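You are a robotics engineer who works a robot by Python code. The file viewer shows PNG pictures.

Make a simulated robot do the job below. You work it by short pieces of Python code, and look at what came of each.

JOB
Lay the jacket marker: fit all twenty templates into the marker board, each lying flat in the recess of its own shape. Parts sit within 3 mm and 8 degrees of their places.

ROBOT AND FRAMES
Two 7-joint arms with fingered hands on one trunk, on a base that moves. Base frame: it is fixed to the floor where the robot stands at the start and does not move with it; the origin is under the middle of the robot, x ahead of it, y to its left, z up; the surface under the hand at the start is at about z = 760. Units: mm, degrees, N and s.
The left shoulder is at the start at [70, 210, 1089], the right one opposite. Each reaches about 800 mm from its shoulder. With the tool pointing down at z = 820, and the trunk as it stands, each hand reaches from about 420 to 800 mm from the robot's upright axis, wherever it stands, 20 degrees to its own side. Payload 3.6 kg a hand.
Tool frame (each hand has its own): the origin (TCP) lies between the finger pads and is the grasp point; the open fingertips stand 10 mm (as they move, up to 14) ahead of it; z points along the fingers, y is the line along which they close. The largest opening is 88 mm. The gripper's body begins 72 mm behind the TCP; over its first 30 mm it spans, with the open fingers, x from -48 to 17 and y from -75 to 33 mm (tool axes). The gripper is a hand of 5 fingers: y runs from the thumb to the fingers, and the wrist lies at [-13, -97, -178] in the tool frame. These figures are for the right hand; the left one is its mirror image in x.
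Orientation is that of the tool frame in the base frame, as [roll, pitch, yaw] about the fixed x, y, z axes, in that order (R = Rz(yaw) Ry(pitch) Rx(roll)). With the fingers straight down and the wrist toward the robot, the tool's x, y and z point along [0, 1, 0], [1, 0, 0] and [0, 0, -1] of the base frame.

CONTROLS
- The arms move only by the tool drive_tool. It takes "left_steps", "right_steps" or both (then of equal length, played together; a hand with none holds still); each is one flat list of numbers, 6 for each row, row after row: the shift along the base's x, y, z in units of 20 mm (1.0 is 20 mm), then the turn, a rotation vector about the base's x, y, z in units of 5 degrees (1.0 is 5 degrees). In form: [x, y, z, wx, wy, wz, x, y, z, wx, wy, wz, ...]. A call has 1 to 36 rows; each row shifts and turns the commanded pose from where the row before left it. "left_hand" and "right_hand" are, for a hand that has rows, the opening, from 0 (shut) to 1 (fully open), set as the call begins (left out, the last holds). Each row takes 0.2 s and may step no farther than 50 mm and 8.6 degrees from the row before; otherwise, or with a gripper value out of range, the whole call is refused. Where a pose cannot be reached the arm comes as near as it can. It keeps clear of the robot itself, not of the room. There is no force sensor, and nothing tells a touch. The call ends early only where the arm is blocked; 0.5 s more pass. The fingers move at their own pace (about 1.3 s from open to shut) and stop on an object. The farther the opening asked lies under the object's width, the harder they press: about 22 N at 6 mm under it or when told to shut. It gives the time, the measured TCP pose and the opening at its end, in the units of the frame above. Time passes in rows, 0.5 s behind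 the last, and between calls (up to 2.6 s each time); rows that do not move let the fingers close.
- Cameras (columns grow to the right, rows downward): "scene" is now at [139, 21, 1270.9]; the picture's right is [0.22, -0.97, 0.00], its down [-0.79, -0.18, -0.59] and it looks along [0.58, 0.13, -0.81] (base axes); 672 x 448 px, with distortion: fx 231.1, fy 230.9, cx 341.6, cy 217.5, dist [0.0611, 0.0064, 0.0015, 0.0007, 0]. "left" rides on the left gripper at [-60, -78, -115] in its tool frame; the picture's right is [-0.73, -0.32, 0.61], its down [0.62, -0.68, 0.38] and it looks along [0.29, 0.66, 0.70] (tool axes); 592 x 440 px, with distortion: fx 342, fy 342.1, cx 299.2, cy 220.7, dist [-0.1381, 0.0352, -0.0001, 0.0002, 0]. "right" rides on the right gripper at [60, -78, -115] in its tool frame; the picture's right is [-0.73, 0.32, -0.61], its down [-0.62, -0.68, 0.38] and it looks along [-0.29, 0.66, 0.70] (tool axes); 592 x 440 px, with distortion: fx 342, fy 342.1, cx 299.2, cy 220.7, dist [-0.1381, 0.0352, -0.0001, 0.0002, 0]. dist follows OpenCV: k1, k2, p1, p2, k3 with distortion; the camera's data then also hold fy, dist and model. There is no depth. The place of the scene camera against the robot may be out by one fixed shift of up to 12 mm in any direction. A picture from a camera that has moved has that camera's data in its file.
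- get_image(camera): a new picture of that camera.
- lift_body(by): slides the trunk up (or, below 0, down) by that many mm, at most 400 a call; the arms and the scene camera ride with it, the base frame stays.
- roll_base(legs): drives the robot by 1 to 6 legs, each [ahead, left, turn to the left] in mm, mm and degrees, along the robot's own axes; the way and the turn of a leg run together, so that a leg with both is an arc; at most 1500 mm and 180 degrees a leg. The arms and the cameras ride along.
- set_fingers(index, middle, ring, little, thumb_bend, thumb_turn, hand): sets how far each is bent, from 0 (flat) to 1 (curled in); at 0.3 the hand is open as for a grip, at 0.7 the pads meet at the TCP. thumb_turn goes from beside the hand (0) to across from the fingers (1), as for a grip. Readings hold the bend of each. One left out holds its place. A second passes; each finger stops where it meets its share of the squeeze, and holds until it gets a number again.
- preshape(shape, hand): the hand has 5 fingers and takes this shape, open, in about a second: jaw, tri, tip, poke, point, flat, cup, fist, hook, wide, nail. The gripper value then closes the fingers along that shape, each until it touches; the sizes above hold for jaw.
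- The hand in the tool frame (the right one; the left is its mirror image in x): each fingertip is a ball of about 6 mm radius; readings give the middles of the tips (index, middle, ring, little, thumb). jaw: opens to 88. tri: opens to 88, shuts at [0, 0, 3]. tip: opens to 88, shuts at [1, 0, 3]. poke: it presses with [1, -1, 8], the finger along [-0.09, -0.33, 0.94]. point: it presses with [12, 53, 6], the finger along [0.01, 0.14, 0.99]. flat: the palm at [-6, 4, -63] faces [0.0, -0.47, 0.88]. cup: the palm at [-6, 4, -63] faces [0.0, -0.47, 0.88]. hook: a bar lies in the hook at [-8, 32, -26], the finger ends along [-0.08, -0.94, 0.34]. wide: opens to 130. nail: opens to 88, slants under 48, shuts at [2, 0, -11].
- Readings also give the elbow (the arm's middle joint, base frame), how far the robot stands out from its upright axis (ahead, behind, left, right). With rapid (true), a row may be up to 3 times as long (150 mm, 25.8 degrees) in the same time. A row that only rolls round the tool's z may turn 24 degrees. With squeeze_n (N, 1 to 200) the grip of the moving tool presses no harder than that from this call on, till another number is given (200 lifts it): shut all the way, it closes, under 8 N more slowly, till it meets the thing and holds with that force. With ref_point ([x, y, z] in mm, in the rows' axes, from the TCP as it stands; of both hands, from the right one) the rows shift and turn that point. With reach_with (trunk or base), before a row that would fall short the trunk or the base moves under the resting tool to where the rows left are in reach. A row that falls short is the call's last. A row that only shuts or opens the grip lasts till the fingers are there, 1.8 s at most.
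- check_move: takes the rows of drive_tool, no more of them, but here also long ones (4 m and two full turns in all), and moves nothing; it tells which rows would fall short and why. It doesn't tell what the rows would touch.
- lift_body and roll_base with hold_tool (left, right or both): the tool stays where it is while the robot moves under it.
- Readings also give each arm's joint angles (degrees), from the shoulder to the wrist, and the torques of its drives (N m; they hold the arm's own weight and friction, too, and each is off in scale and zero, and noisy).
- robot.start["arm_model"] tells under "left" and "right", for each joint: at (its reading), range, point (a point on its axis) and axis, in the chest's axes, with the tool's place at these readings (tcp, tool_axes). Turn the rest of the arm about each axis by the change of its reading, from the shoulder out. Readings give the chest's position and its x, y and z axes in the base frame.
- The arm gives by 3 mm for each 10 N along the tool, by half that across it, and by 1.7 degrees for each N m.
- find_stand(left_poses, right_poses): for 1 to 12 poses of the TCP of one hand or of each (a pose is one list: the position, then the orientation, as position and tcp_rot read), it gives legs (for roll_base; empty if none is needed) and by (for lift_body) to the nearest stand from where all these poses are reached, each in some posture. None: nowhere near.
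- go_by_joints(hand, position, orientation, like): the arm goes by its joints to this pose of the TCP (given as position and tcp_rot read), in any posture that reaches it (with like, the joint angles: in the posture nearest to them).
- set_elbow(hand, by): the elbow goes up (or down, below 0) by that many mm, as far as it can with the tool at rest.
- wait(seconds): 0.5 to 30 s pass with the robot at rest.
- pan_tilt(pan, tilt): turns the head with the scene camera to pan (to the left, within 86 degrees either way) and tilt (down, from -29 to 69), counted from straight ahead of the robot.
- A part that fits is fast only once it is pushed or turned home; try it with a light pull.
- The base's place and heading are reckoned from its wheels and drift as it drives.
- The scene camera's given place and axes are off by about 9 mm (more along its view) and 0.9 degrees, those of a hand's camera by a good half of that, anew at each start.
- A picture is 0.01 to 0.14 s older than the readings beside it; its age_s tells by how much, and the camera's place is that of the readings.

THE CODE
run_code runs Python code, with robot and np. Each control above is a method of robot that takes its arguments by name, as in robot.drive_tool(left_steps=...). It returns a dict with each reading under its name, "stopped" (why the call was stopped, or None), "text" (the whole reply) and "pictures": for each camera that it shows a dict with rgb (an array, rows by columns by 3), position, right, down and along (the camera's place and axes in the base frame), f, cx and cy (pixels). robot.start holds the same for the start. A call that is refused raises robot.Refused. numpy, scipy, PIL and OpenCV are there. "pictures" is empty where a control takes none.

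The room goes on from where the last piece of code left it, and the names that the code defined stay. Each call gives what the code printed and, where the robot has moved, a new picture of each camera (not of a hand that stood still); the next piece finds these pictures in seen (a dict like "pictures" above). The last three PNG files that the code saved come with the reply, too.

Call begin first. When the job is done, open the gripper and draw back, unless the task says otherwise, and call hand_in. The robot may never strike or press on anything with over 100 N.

Request:
begin()

```text
The code runs in /workdir/runs/start0.
time: 0.0
left_position: [451.5, 347.0, 988.3]
left_tcp_rot: [-180.0, 0.1, 90.0]
left_gripper_width: 87.9
left_shape: jaw
left_bend: [0.3, 0.3, 0.3, 0.3, 0.3, 0.97]
left_fingertips: [[-4.5, 48.5, 1.7], [9.1, 49.4, 2.8], [23.3, 50.5, 0.0], [36.1, 47.2, -16.6], [0.4, -49.1, 1.0]]
left_joint angles: [-6.6, 98.8, 17.4, 125.1, 79.4, -64.7, 42.2]
left_joint torques: [6.51, 9.84, 5.67, -1.0, -0.26, 0.35, -0.04]
left_elbow: [104.5, 510.6, 1143.0]
right_position: [522.5, -71.5, 986.3]
right_tcp_rot: [-180.0, 0.0, 89.9]
right_gripper_width: 87.5
right_shape: jaw
right_bend: [0.3, 0.3, 0.3, 0.3, 0.3, 0.97]
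right_fingertips: [[4.6, 49.0, 1.8], [-8.8, 50.3, 3.6], [-22.4, 50.3, -0.7], [-35.8, 47.9, -16.5], [-0.3, -50.2, 0.8]]
right_joint angles: [113.8, 33.7, -103.5, 112.3, 71.2, -75.4, 82.4]
right_joint torques: [13.11, -0.44, 5.64, -1.4, -0.48, 0.19, 0.01]
right_elbow: [320.3, -356.5, 1190.8]
trunk travel left (down, up): [-625.0, 315.0]
robot x, y, heading: [0.4, 2.4, 0.2]
stands out: [585.0, 267.0, 584.0, 422.0]
chest position: [3.6, 0.2, 1088.9]
chest axes: [[1.0, 0.0, -0.0024], [0.0, 1.0, -0.001], [0.0024, 0.001, 1.0]]
head pan, tilt: [13.0, 53.6]
at 0 s; pictures: scene, right, left
```

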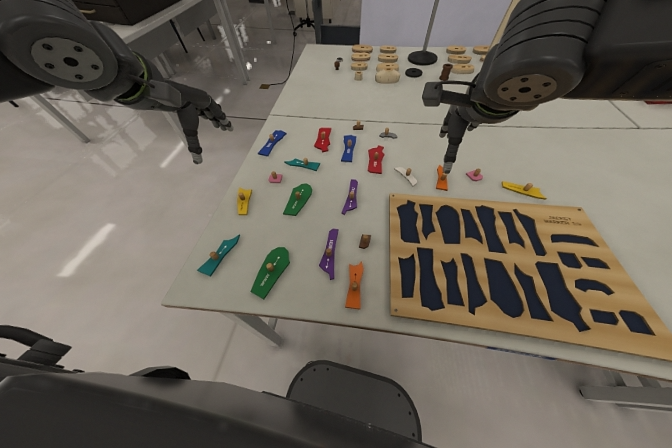

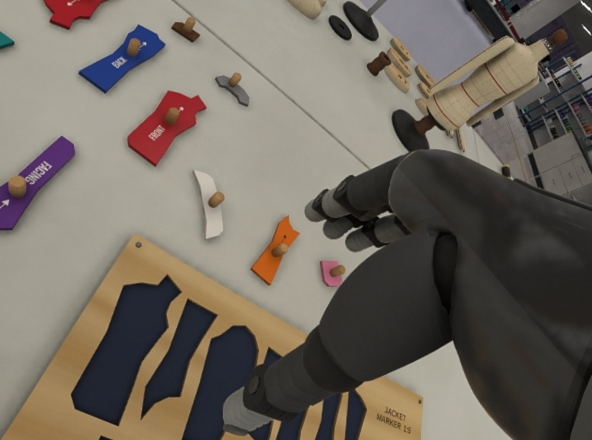

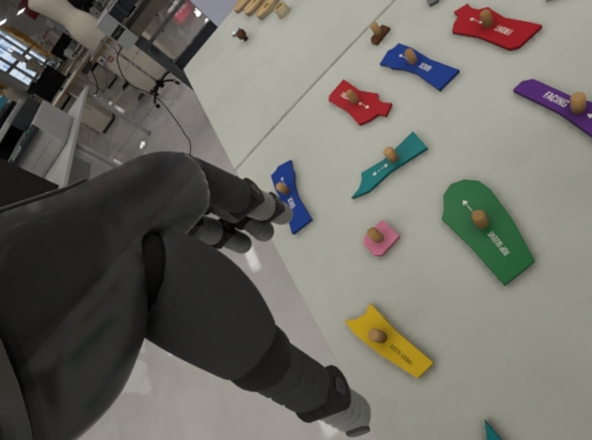

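```python
import cv2, json, os
from PIL import Image
print(robot.start.keys())
print(robot.start['arm_model'])
for k,v in robot.start['pictures'].items():
    print(k,{a:b for a,b in v.items() if a!='rgb'})
im=robot.start['pictures']['scene']['rgb']
Image.fromarray(im[100:370,160:672]).resize((512*3,270*3),Image.BICUBIC).save('s.png')
print(os.getcwd())
print([m for m in dir(robot) if not m.startswith('_')])
```

```text
dict_keys(['stopped', 'text', 'time', 'left_position', 'left_tcp_rot', 'left_gripper_width', 'left_shape', 'left_bend', 'left_fingertips', 'left_joint angles', 'left_joint torques', 'left_elbow', 'right_position', 'right_tcp_rot', 'right_gripper_width', 'right_shape', 'right_bend', 'right_fingertips', 'right_joint angles', 'right_joint torques', 'right_elbow', 'trunk travel left (down, up)', 'robot x, y, heading', 'stands out', 'chest position', 'chest axes', 'head pan, tilt', 'pictures', 'arm_model'])
{'left': {'at': [-6.55, 98.81, 17.4, 125.14, 79.44, -64.72, 42.15], 'range': [[-66.0, 170.0], [-23.0, 147.0], [-147.0, 147.0], [2.0, 144.0], [-164.0, 164.0], [-81.0, 81.0], [-172.0, 172.0]], 'point': [[67.4, 141.3, 0.4], [67.4, 209.2, 0.5], [69.0, 300.2, 14.6], [101.2, 511.0, 52.9], [192.0, 477.3, 65.7], [348.9, 357.2, 78.6], [382.2, 357.3, 34.8]], 'axis': [[0.0, -1.0, -0.001], [0.9937, 0.0001, -0.1117], [-0.0171, -0.9881, -0.1532], [0.1917, 0.1471, -0.9704], [-0.7926, 0.6063, -0.0647], [-0.5339, -0.7413, -0.4067], [-0.6048, -0.0013, 0.7964]], 'slides': [False, False, False, False, False, False, False], 'tcp': [446.5, 344.8, -98.9], 'tool_axes': [[-0.0007, 1.0, 0.001], [1.0, 0.0007, 0.0038], [0.0038, 0.001, -1.0]]}, 'right': {'at': [113.75, 33.74, -103.5, 112.31, 71.24, -75.41, 82.41], 'range': [[-66.0, 170.0], [-23.0, 147.0], [-147.0, 147.0], [2.0, 144.0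], [-164.0, 164.0], [-81.0, 81.0], [-172.0, 172.0]], 'point': [[67.4, -143.4, 0.2], [67.4, -211.3, 0.1], [137.4, -262.5, 31.0], [317.8, -358.3, 103.4], [368.6, -275.0, 101.2], [419.2, -85.0, 77.0], [452.5, -85.0, 33.2]], 'axis': [[0.0, -1.0, -0.001], [0.405, 0.0009, -0.9143], [0.7603, -0.5558, 0.3362], [-0.2752, 0.1932, 0.9418], [0.2557, 0.959, -0.122], [0.789, -0.1341, 0.5995], [0.605, 0.0001, -0.7962]], 'slides': [False, False, False, False, False, False, False], 'tcp': [516.8, -72.4, -100.4], 'tool_axes': [[0.0015, 1.0, 0.0012], [1.0, -0.0015, 0.004], [0.004, 0.0012, -1.0]]}}
scene {'position': array([ 139. ,   21. , 1270.9]), 'right': array([ 2.243e-01, -9.745e-01,  4.000e-04]), 'down': array([-0.7858, -0.1811, -0.5914]), 'along': array([ 0.5764,  0.1324, -0.8064]), 'f': 231.1, 'cx': 341.6, 'cy': 217.5, 'fy': 230.9, 'dist': array([0.0611, 0.0064, 0.0015, 0.0007, 0.    ]), 'model': 'radial', 'age_s': 0.027}
right {'position': array([ 443.7,  -10.1, 1100.8]), 'right': array([ 0.3225, -0.7248,  0.6088]), 'down': array([-0.6818, -0.624 , -0.3817]), 'along': array([ 0.6566, -0.292 , -0.6954]), 'f': 342.0, 'cx': 299.2, 'cy': 220.7, 'fy': 342.1, 'dist': array([-1.381e-01,  3.520e-02, -1.000e-04,  2.000e-04,  0.000e+00]), 'model': 'radial', 'age_s': 0.041}
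left {'position': array([ 373.6,  286.3, 1100.8]), 'right': array([-0.3224, -0.7266, -0.6068]), 'down': array([-0.6812,  0.6232, -0.3844]), 'along': array([ 0.6573,  0.2894, -0.6958]), 'f': 342.0, 'cx': 299.2, 'cy': 220.7, 'fy': 342.1, 'dist': array([-1.381e-01,  3.520e-02, -1.000e-04,  2.000e-04,  0.000e+00]), 'model': 'radial', 'age_s': 0.032}
/workdir/runs/start0
['Refused', 'start']
at 0 s; pictures: s.png
```

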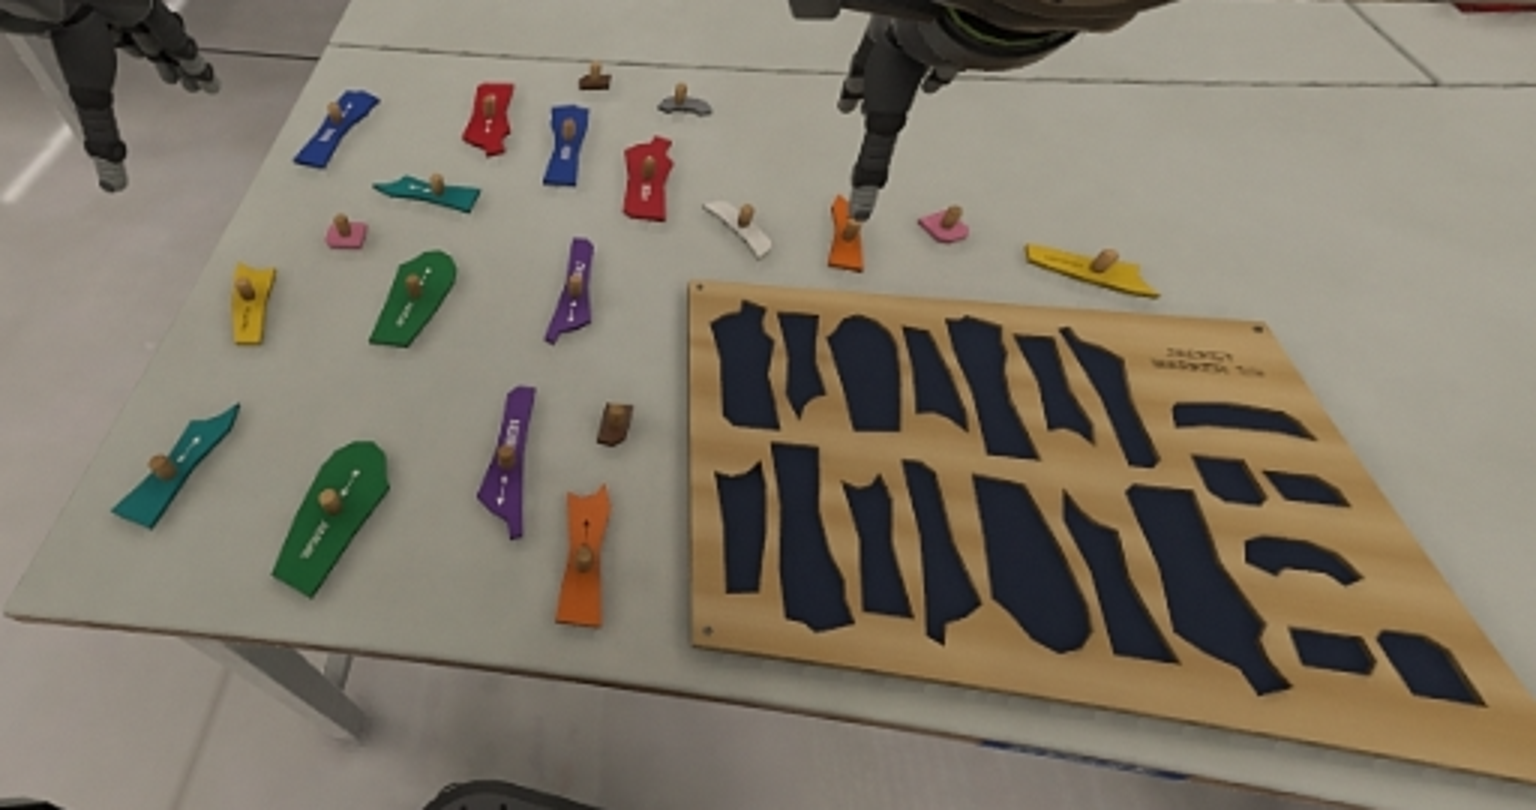

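```python
src = r'''
import numpy as np, cv2
from PIL import Image
from scipy.spatial.transform import Rotation as Rot
def camR(p): 
    M=np.array([p['right'],p['down'],p['along']],float).T
    u,s,vt=np.linalg.svd(M); return u@vt
def Kof(p): return np.array([[p['f'],0,p['cx']],[0,p.get('fy',p['f']),p['cy']],[0,0,1.]])
def proj(p,X,R=None,C=None):
    X=np.asarray(X,float).reshape(-1,3)
    if R is None: R=camR(p)
    if C is None: C=np.asarray(p['position'],float)
    Y=(X-C)@R
    z=np.maximum(Y[:,2],1e-6)
    x=Y[:,0]/z;y=Y[:,1]/z
    k1,k2,p1,p2,k3=p['dist']
    r2=x*x+y*y
    g=1+k1*r2+k2*r2*r2+k3*r2**3
    xd=x*g+2*p1*x*y+p2*(r2+2*x*x); yd=y*g+p1*(r2+2*y*y)+2*p2*x*y
    uv=np.stack([p['f']*xd+p['cx'],p['fy']*yd+p['cy']],1)
    uv[(Y[:,2]<=1)|(r2>6)]=-1e4
    return uv
def rays(p,uv,R=None):
    uv=np.asarray(uv,float).reshape(-1,1,2)
    n=cv2.undistortPointsIter(uv,Kof(p),np.asarray(p['dist'],float),None,None,(cv2.TERM_CRITERIA_COUNT|cv2.TERM_CRITERIA_EPS,40,1e-9)).reshape(-1,2)
    d=np.c_[n,np.ones(len(n))]
    if R is None: R=camR(p)
    return d@R.T
def unproj(p,uv,z,R=None,C=None):
    d=rays(p,uv,R)
    if C is None: C=np.asarray(p['position'],float)
    t=(z-C[2])/d[:,2]
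    return C+d*t[:,None]
def ortho(p,z,xr,yr,s=2.0,R=None,C=None):
    # image: up = +x, left = +y
    H=int(round((xr[1]-xr[0])*s));W=int(round((yr[1]-yr[0])*s))
    xs=xr[1]-(np.arange(H)+.5)/s; ys=yr[1]-(np.arange(W)+.5)/s
    X=np.stack([np.repeat(xs,W),np.tile(ys,H),np.full(H*W,z)],1)
    uv=proj(p,X,R,C).astype(np.float32).reshape(H,W,2)
    return cv2.remap(p['rgb'],uv[...,0],uv[...,1],cv2.INTER_CUBIC)
def grid(im,xr,yr,s,step=50):
    im=im.copy()
    for x in range(int(np.ceil(xr[0]/step))*step,int(xr[1])+1,step):
        r=int((xr[1]-x)*s); cv2.line(im,(0,r),(12,r),(255,0,0),1); cv2.putText(im,str(x),(14,r+4),0,0.4,(255,0,0),1)
        for y in range(int(np.ceil(yr[0]/step))*step,int(yr[1])+1,step):
            c=int((yr[1]-y)*s); cv2.drawMarker(im,(c,r),(255,0,0),cv2.MARKER_CROSS,5,1)
    for y in range(int(np.ceil(yr[0]/step))*step,int(yr[1])+1,step):
        c=int((yr[1]-y)*s); cv2.putText(im,str(y),(c-14,14),0,0.4,(255,0,0),1)
    return im
def save(im,name,k=1):
    I=Image.fromarray(np.ascontiguousarray(im))
    if k!=1: I=I.resize((int(I.width*k),int(I.height*k)),Image.BICUBIC)
    I.save(name)
def rpy2R(r): return Rot.from_euler('xyz',r,degrees=True).as_matrix()
def R2rpy(R): return Rot.from_matrix(R).as_euler('xyz',degrees=True)
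def Rz(a): return Rot.from_euler('z',a,degrees=True).as_matrix()
'''
open('util.py','w').write(src); exec(src)
P=robot.start['pictures']
xr=(200,900);yr=(-520,560)
save(grid(ortho(P['scene'],760,xr,yr,1.5),xr,yr,1.5),'o1.png')
save(grid(ortho(P['right'],760,xr,yr,1.5),xr,yr,1.5),'o2.png')
save(grid(ortho(P['left'],760,xr,yr,1.5),xr,yr,1.5),'o3.png')
```

```text
at 0 s; pictures: o1.png, o2.png, o3.png
```

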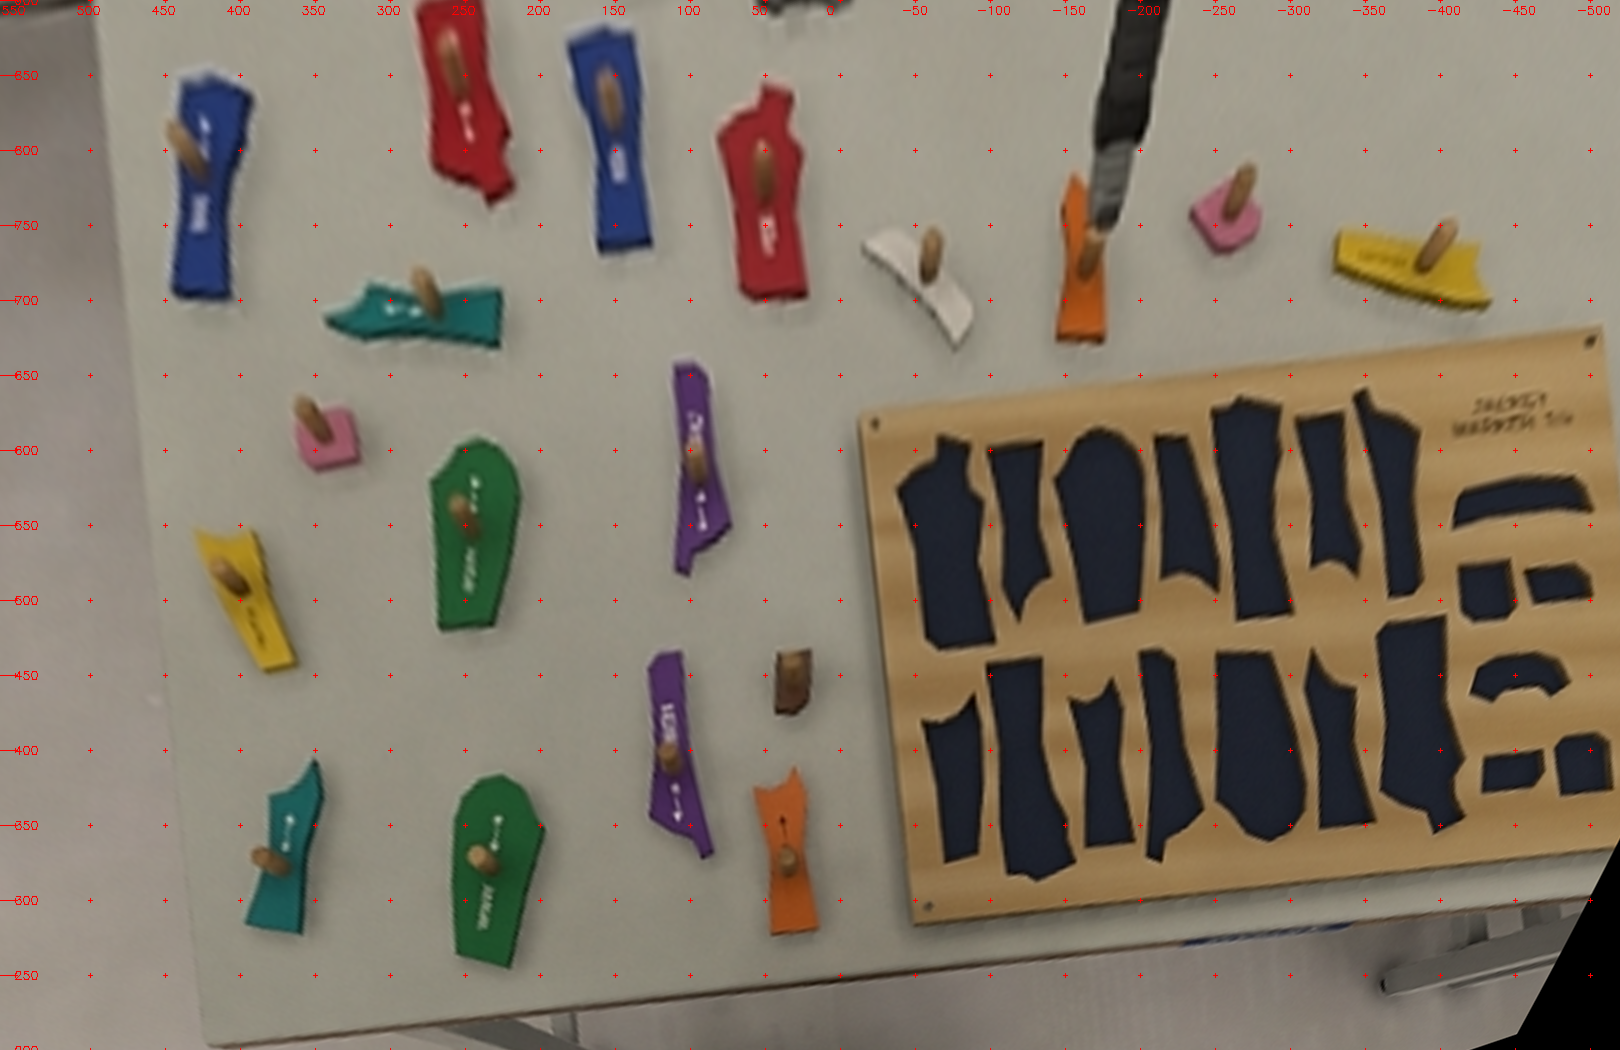

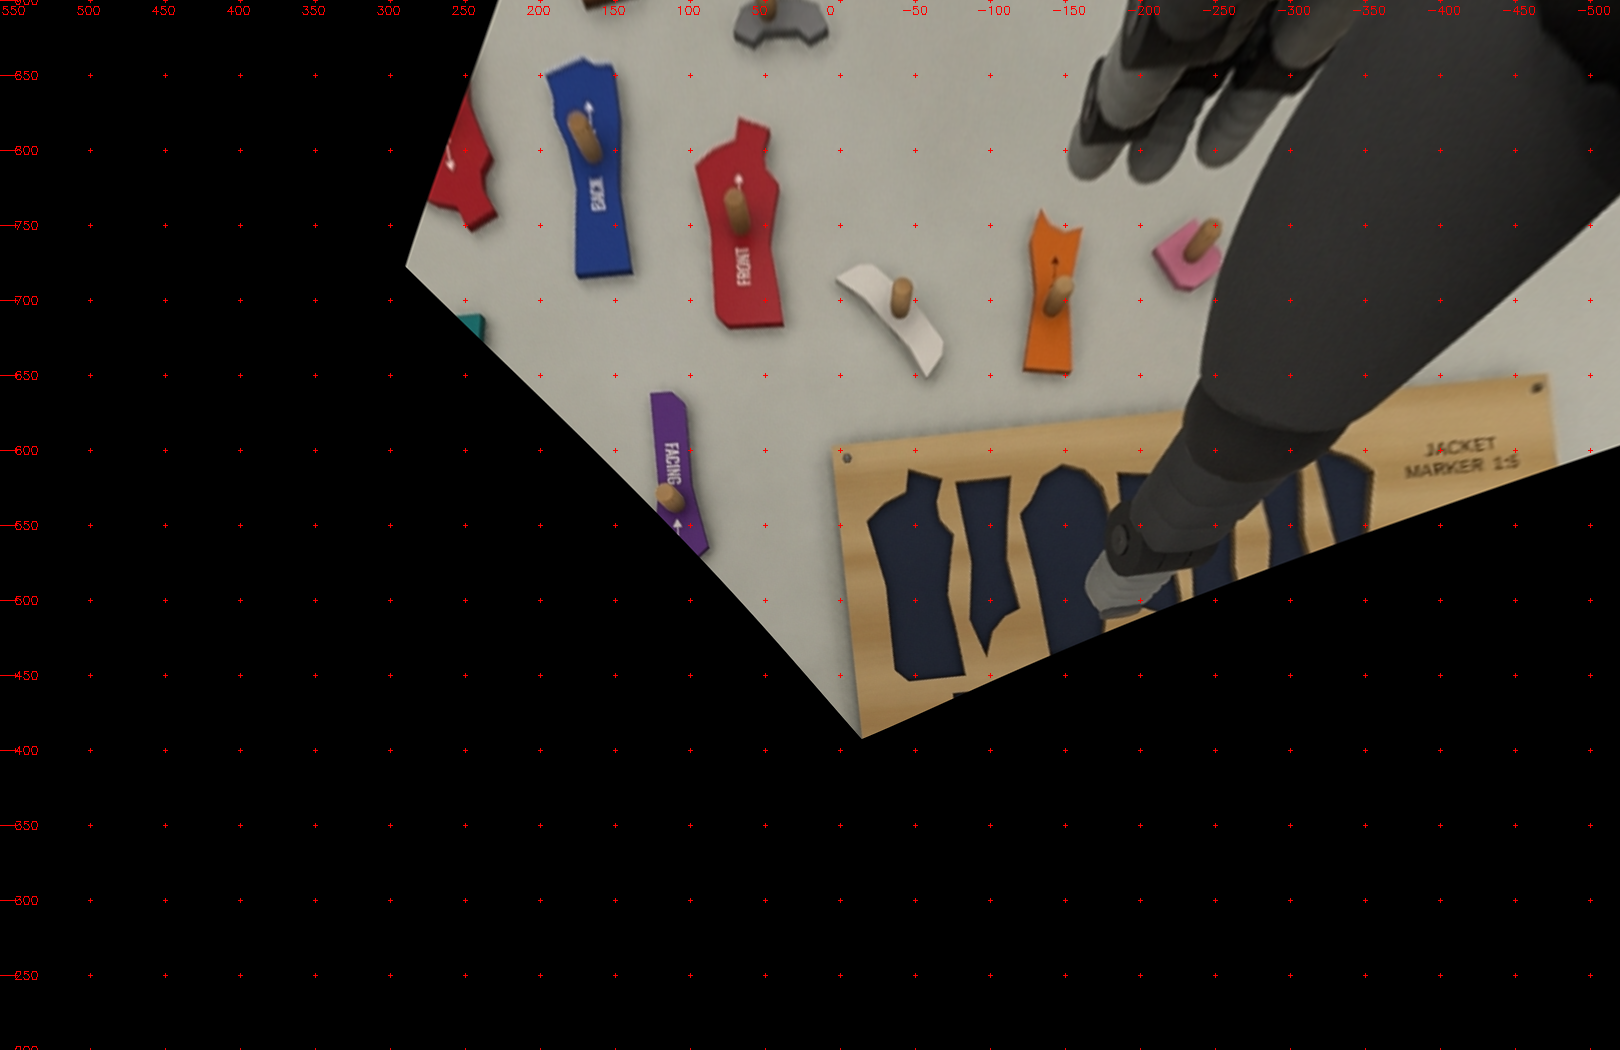

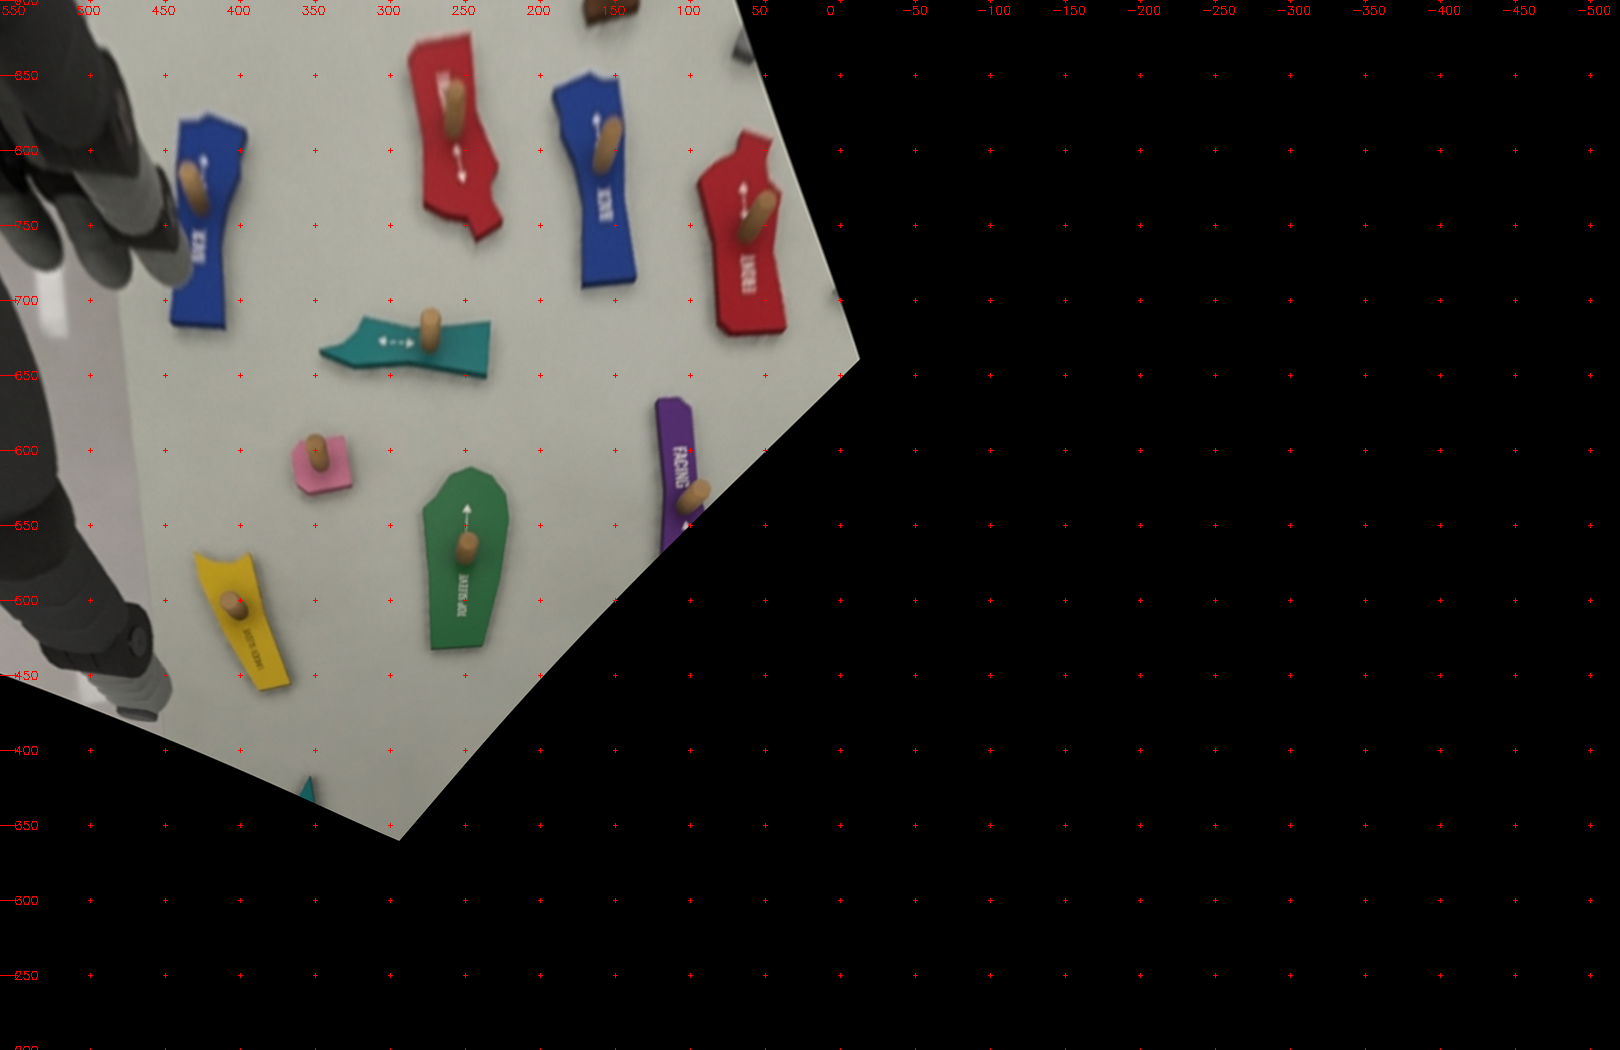

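```python
import time
print(os.cpu_count())
src2 = r'''
ST={'r':robot.start}
def upd(r):
    if 'right_position' in r: ST['r']=r
    return r
def pose(h,r=None):
    r=r or ST['r']
    return np.array(r[h+'_position'],float), rpy2R(r[h+'_tcp_rot'])
def Rdown(yaw): return rpy2R([180,0,90+yaw])
def yawof(R): return (np.degrees(np.arctan2(R[1,1],R[0,1])))
def rows_to(p0,R0,p1,R1,step=35,astep=7.5,ease=False,n=None):
    d=np.asarray(p1,float)-p0
    w=np.degrees(Rot.from_matrix(R1@R0.T).as_rotvec())
    if n is None: n=int(max(1,np.ceil(np.linalg.norm(d)/step),np.ceil(np.linalg.norm(w)/astep)))
    if ease and n>=2:
        wt=np.r_[0.4,np.ones(n-1),0.6,0.3] ; wt=wt/wt.sum()
    else: wt=np.ones(n)/n
    return [list(np.r_[d*k/20,w*k/5]) for k in wt]
def flat(rows): return [float(round(x,5)) for r in rows for x in r]
def drive(h,rows,grip=None,**kw):
    r=None
    for i in range(0,len(rows),36):
        a={h+'_steps':flat(rows[i:i+36])}
        if grip is not None and i==0: a[h+'_hand']=float(grip)
        r=upd(robot.drive_tool(**a,**kw))
        if r['stopped']: print('STOPPED',r['stopped']); break
    return r
def goto(h,p,R=None,step=35,astep=7.5,grip=None,ease=True,**kw):
    p0,R0=pose(h)
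    if R is None: R=R0
    r=drive(h,rows_to(p0,R0,p,R,step,astep,ease),grip,**kw)
    return r
def err(h,p,R):
    p0,R0=pose(h)
    return np.round(p0-np.asarray(p),1), np.round(np.degrees(Rot.from_matrix(R0@R.T).as_rotvec()),2)
def snap(h):
    r=robot.get_image(camera=h)
    upd(r)
    p=dict(r['pictures'][h]); p['cam']=h
    p['read']={k:v for k,v in ST['r'].items() if k not in('pictures','text','arm_model')}
    return p
AM=robot.start['arm_model']
def fk(h,q,full=False):
    m=AM[h]; R=np.eye(3); t=np.zeros(3); pts=[];axs=[]
    for i in range(7):
        a=np.array(m['axis'][i]);a=a/np.linalg.norm(a); c=np.array(m['point'][i])
        pts.append(R@c+t); axs.append(R@a)
        Ri=Rot.from_rotvec(a*np.radians(q[i]-m['at'][i])).as_matrix()
        t=t+R@(c-Ri@c); R=R@Ri
    p=R@np.array(m['tcp'])+t; T=R@np.array(m['tool_axes']).T
    return (p,T,np.array(pts),np.array(axs)) if full else (p,T)
'''
open('mot.py','w').write(src2); exec(src2)
r=robot.get_image(camera='right'); print(r.keys()); print(r['text'])
p0,R0=pose('right')
r=robot.check_move(right_steps=flat(rows_to(p0,R0,[420,-250,950],Rdown(0))))
print(r['text'])
```

```text
2
dict_keys(['stopped', 'text', 'taken', 'pictures'])
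taken
every row is in reach
right fingertips at the last pose, as now bent (base frame): [[467.0, -245.0, 949.0], [468.0, -259.0, 948.0], [468.0, -273.0, 951.0], [466.0, -286.0, 967.0], [368.0, -250.0, 950.0]]
at 0 s; pictures: scene
```

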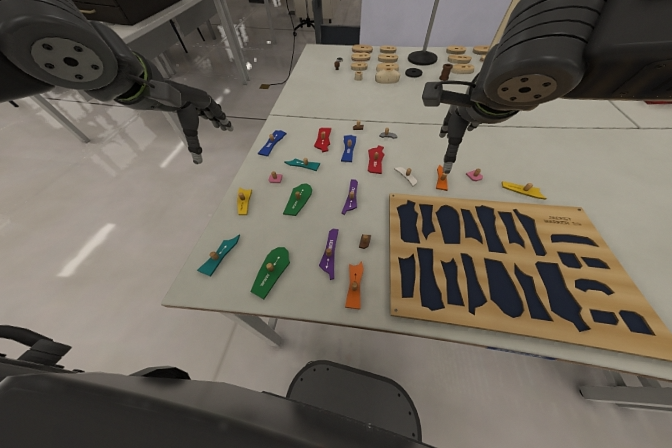

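```python
def chk(h,p,R,show=False):
    p0,R0=pose(h)
    r=robot.check_move(**{h+'_steps':flat(rows_to(p0,R0,p,R,step=120,astep=20))})
    t=r['text']
    return t if show else t.split('\n')[0][:230]
def Rt(yaw,pitch=0,roll=0):
    # pitch>0: fingers point back toward the wrist side (camera looks more down)
    return Rz(yaw)@Rot.from_euler('y',pitch,degrees=True).as_matrix()@Rot.from_euler('x',roll,degrees=True).as_matrix()@Rdown(0)
for p,a in [([420,-250,950],(0,20,10)),([420,-250,950],(0,40,15)),([450,-150,900],(45,0,0)),([450,-150,900],(90,0,0)),([450,-150,900],(130,0,0)),([450,-350,900],(-45,0,0)),([450,-350,900],(-90,0,0)),([350,-150,850],(0,0,0)),([350,-100,800],(45,0,0)),([350,-100,800],(90,0,0)),([330,240,800],(90,0,0))]:
    print(p,a,chk('right',p,Rt(*a)))
print(Rt(0,20,10)@np.array([-0.29,0.66,0.70]))
```

```text
[420, -250, 950] (0, 20, 10) every row is in reach
[420, -250, 950] (0, 40, 15) every row is in reach
[450, -150, 900] (45, 0, 0) every row is in reach
[450, -150, 900] (90, 0, 0) every row is in reach
[450, -150, 900] (130, 0, 0) every row is in reach
[450, -350, 900] (-45, 0, 0) every row is in reach
[450, -350, 900] (-90, 0, 0) right hand would fall short: row 4, 5 (row 4: joint 3, 6 at its end (1 is at the shoulder); short by 7.0 mm and 2.0 degrees; another posture of the arm reaches the last pose; with reach_with the robot looks for a place from which 
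[350, -150, 850] (0, 0, 0) right hand would fall short: row 2 (row 2: joint 4 at its end (1 is at the shoulder); short by 65.0 mm and 0.0 degrees; the last pose is in reach with the trunk moved by 100.0 mm; with reach_with the robot looks for a place from w
[350, -100, 800] (45, 0, 0) every row is in reach
[350, -100, 800] (90, 0, 0) every row is in reach
[330, 240, 800] (90, 0, 0) every row is in reach
[ 0.36719683 -0.16404052 -0.92084591]
at 0 s; pictures: scene
```

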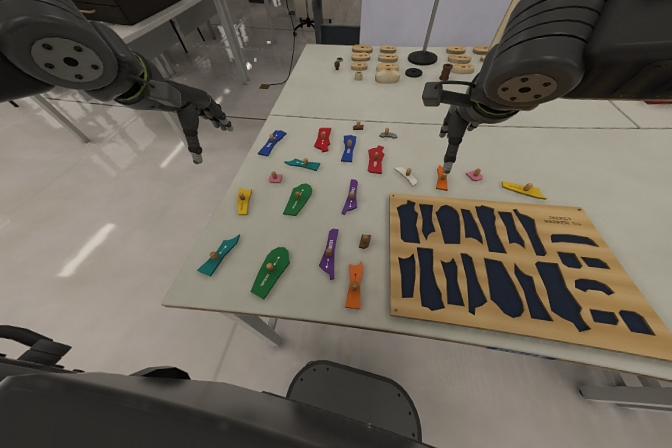

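```python
r=upd(robot.preshape(shape='tri',hand='right'))
print(r['right_fingertips'],r['right_gripper_width'])
tp=[420,-290,960];tR=Rt(0,35,15)
r=goto('right',tp,tR,grip=0.35)
print(r['text'])
print(err('right',tp,tR))
S=[]
S.append(snap('right'))
```

```text
[[6.9, 49.0, 2.5], [-7.2, 49.6, 2.9], [-21.1, -5.9, -41.9], [-31.0, -7.4, -46.5], [-0.3, -50.2, 0.8]] 86.3
time: 3.9
left_position: [451.4, 345.1, 987.0]
left_tcp_rot: [-180.0, 0.1, 90.0]
left_gripper_width: 87.9
left_shape: jaw
left_bend: [0.3, 0.3, 0.3, 0.3, 0.3, 0.97]
left_fingertips: [[-4.5, 48.5, 1.7], [9.1, 49.4, 2.8], [23.3, 50.5, 0.0], [36.1, 47.2, -16.6], [0.4, -49.1, 1.0]]
left_joint angles: [-7.0, 98.8, 17.2, 125.1, 79.1, -64.2, 42.3]
left_joint torques: [6.5, 10.05, 5.76, -1.04, -0.26, 0.36, -0.06]
left_elbow: [102.1, 513.3, 1146.8]
right_position: [418.7, -293.4, 959.6]
right_tcp_rot: [-144.1, -12.3, 81.1]
right_gripper_width: 32.0
right_shape: tri
right_bend: [0.56, 0.56, 0.95, 0.96, 0.54, 1.0]
right_fingertips: [[6.6, 20.6, 3.3], [-7.2, 20.9, 3.0], [-21.2, -5.5, -45.4], [-29.3, -7.4, -51.8], [-0.2, -21.6, 1.7]]
right_joint angles: [123.1, 71.8, -117.9, 109.2, 108.6, -81.1, 43.2]
right_joint torques: [9.98, -5.58, 6.33, -1.27, 0.16, 0.17, -0.06]
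right_elbow: [177.8, -493.5, 1145.4]
right joints allow a turn about the tool's z of: [30.0, -70.0]
trunk travel left (down, up): [-625.0, 315.0]
robot x, y, heading: [0.4, 2.4, 0.2]
stands out: [515.0, 267.0, 583.0, 564.0]
chest position: [2.6, 0.8, 1091.6]
chest axes: [[1.0, 0.0, -0.0019], [0.0, 1.0, -0.0001], [0.0019, 0.0001, 1.0]]
head pan, tilt: [13.0, 53.6]
(array([-1.3, -3.4, -0.4]), array([ 0.05, -0.05, -0.17]))
at 4 s; pictures: scene, right
```

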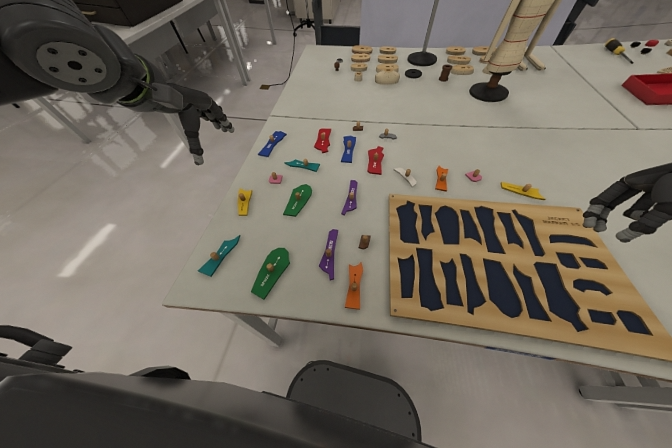

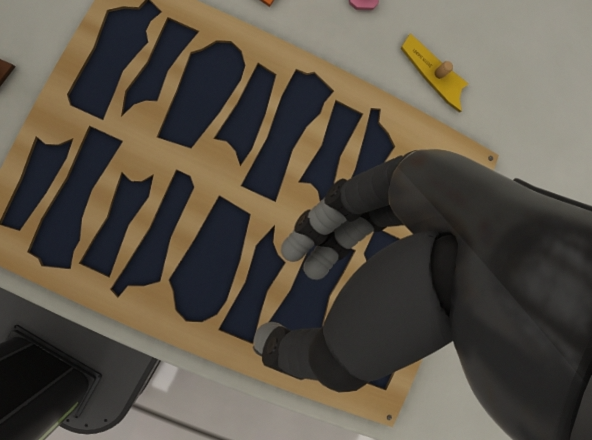

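```python
def safe_goto(h,p,R,**kw):
    t=chk(h,p,R)
    if not t.startswith('every row'):
        print('skip',np.round(p),t[:160]); return None
    return goto(h,p,R,**kw)
def montage(L,name,cols=3,k=1):
    ims=[x['rgb'] if isinstance(x,dict) else x for x in L]
    h=max(i.shape[0] for i in ims);w=max(i.shape[1] for i in ims)
    rows=(len(ims)+cols-1)//cols
    M=np.zeros((rows*h,cols*w,3),np.uint8)
    for n,i in enumerate(ims): M[n//cols*h:n//cols*h+i.shape[0],n%cols*w:n%cols*w+i.shape[1]]=i
    save(M,name,k)
poses=[([460,-440,900],(0,30,10)),([380,-480,870],(10,25,10)),([530,-480,870],(0,25,10)),([530,-330,860],(0,25,10)),([400,-330,860],(10,25,10)),([400,-190,860],(20,25,10)),([520,-190,860],(10,25,10)),
([450,-120,900],(45,15,0)),([450,-220,900],(90,10,0)),([480,-330,900],(110,10,0)),([400,-400,920],(60,10,0)),([450,-350,900],(-35,10,0))]
for p,a in poses:
    r=safe_goto('right',p,Rt(*a))
    if r is None: continue
    robot.wait(seconds=0.5) if False else None
    S.append(snap('right')); print(p,a,err('right',p,Rt(*a)),r['chest position'],r['time'])
montage(S[1:],'m.png',3)
```

```text
[460, -440, 900] (0, 30, 10) (array([-1.6,  0.7,  1.5]), array([0.16, 0.1 , 0.26])) [3.0, 0.0, 1089.1] 5.9
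[380, -480, 870] (10, 25, 10) (array([-0.4,  2.6, -0.1]), array([ 0.07, -0.23, -0.28])) [2.7, -0.4, 1090.0] 7.3
[530, -480, 870] (0, 25, 10) (array([ 0.7,  0.3, -0.7]), array([ 0.04, -0.04, -0.04])) [2.7, 0.2, 1089.5] 9.3
[530, -330, 860] (0, 25, 10) (array([ 0.4, -0.5, -0.9]), array([-0.06, -0.13, -0.06])) [4.3, 1.3, 1085.4] 11.1
[400, -330, 860] (10, 25, 10) (array([ 0.5, -0.3, -1. ]), array([-0.34, -0.17,  0.14])) [2.0, 0.6, 1085.5] 12.8
[400, -190, 860] (20, 25, 10) (array([-0.4,  0.6,  2.1]), array([0.14, 0.41, 0.02])) [2.4, 1.0, 1085.3] 14.8
[520, -190, 860] (10, 25, 10) (array([-0.7,  0.3, -0.2]), array([-0.17,  0.14,  0.19])) [3.0, 0.9, 1089.7] 16.5
[450, -120, 900] (45, 15, 0) (array([ 1.6,  0.8, -0.5]), array([ 0.35, -0.21,  0.1 ])) [3.1, 0.4, 1087.8] 18.6
[450, -220, 900] (90, 10, 0) (array([-0.2,  0.4,  0.8]), array([-0.1,  0.1, -0.2])) [2.7, -0.1, 1092.0] 20.9
[480, -330, 900] (110, 10, 0) (array([-3. , -0.3,  0.5]), array([ 0.15,  0.16, -0.  ])) [2.3, -1.1, 1089.7] 22.7
[400, -400, 920] (60, 10, 0) (array([ 2.1, -1.3, -1. ]), array([-0.32, -0.16, -0.1 ])) [2.4, -0.2, 1088.6] 25.1
[450, -350, 900] (-35, 10, 0) (array([ 0.2,  0.2, -0.5]), array([-0.02,  0.14,  0.1 ])) [2.0, 0.0, 1092.0] 28.7
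at 29 s; pictures: scene, right, m.png
```

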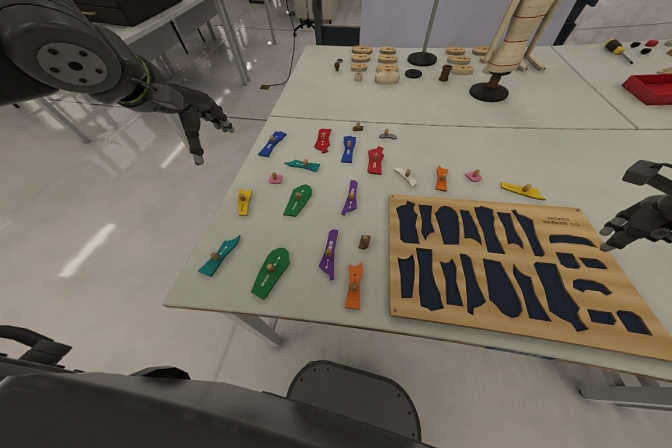

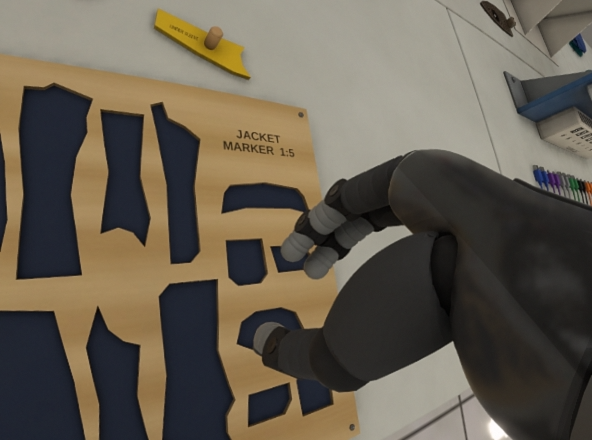

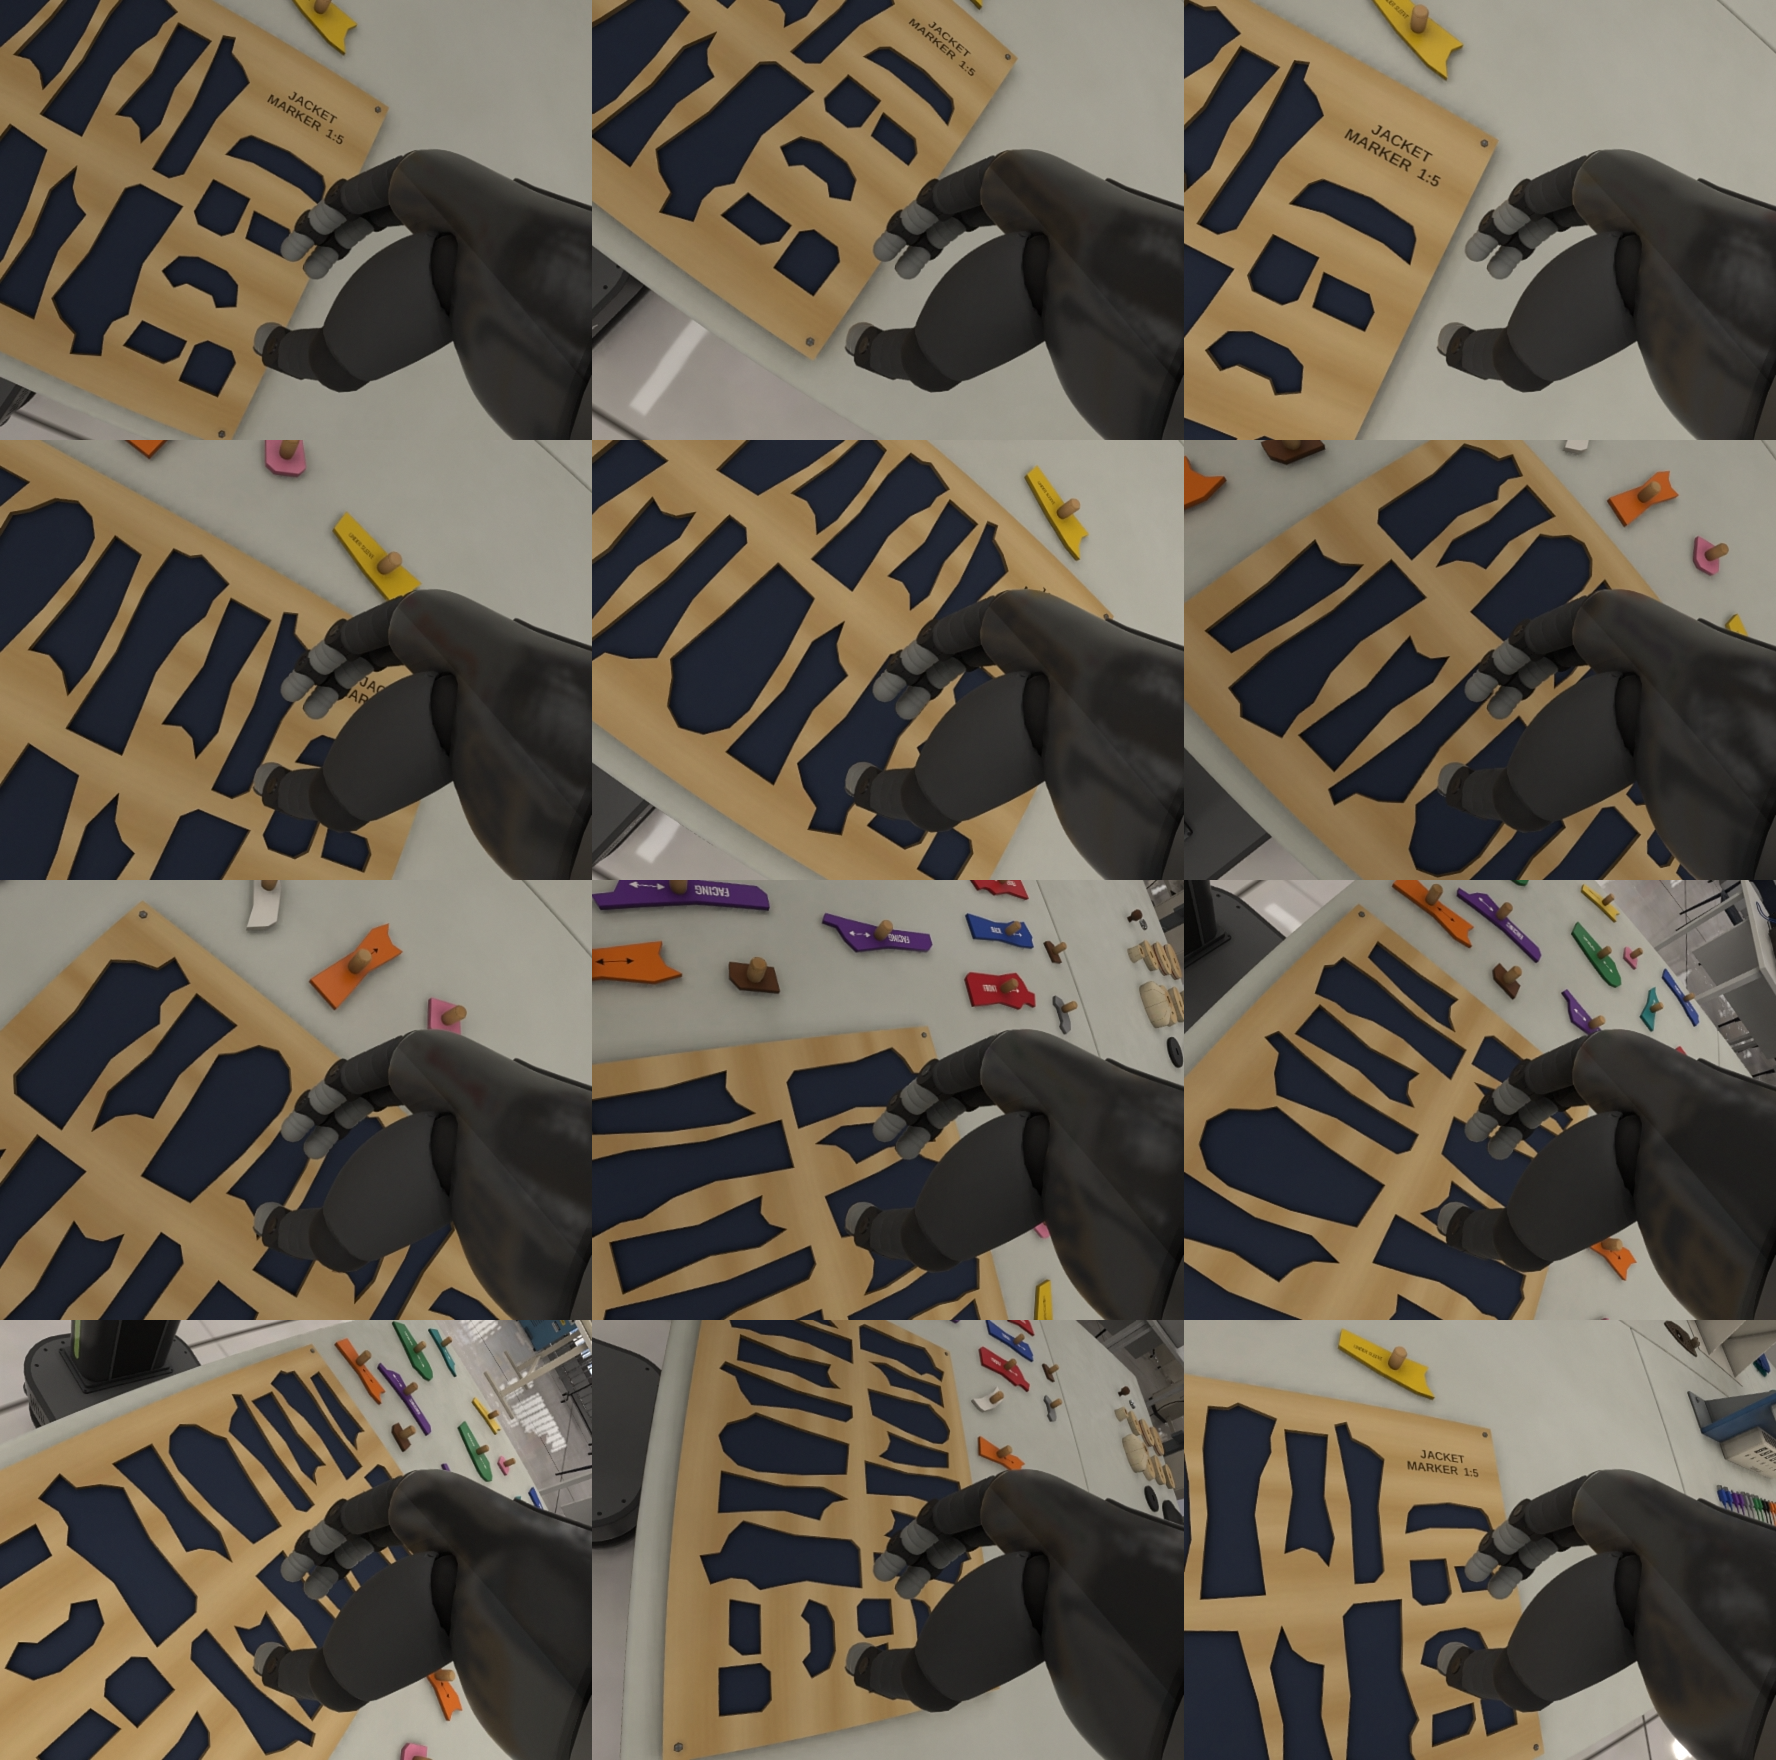

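```python
import pickle
pickle.dump(S,open('S.pk','wb'))
save(S[3]['rgb'][150:410,0:260],'z.png',4)
xr=(260,700);yr=(-540,10)
montage([ortho(S[i],770,xr,yr,1.5) for i in (0,1,5,9)],'m.png',2)
print(S[3]['rgb'][170:200,150])
```

```text
[[169 140  95]
 [169 140  95]
 [168 140  94]
 [167 140  93]
 [166 138  92]
 [166 137  91]
 [165 136  90]
 [166 137  91]
 [166 137  90]
 [166 136  90]
 [164 135  90]
 [164 136  94]
 [146 123  88]
 [ 88  73  50]
 [ 38  30  22]
 [ 25  25  27]
 [ 25  28  36]
 [ 26  30  39]
 [ 25  29  40]
 [ 28  32  43]
 [ 28  33  43]
 [ 31  35  46]
 [ 31  35  46]
 [ 32  35  46]
 [ 34  37  48]
 [ 33  37  48]
 [ 33  37  48]
 [ 32  36  47]
 [ 32  36  46]
 [ 32  37  47]]
at 29 s; pictures: z.png, m.png
```

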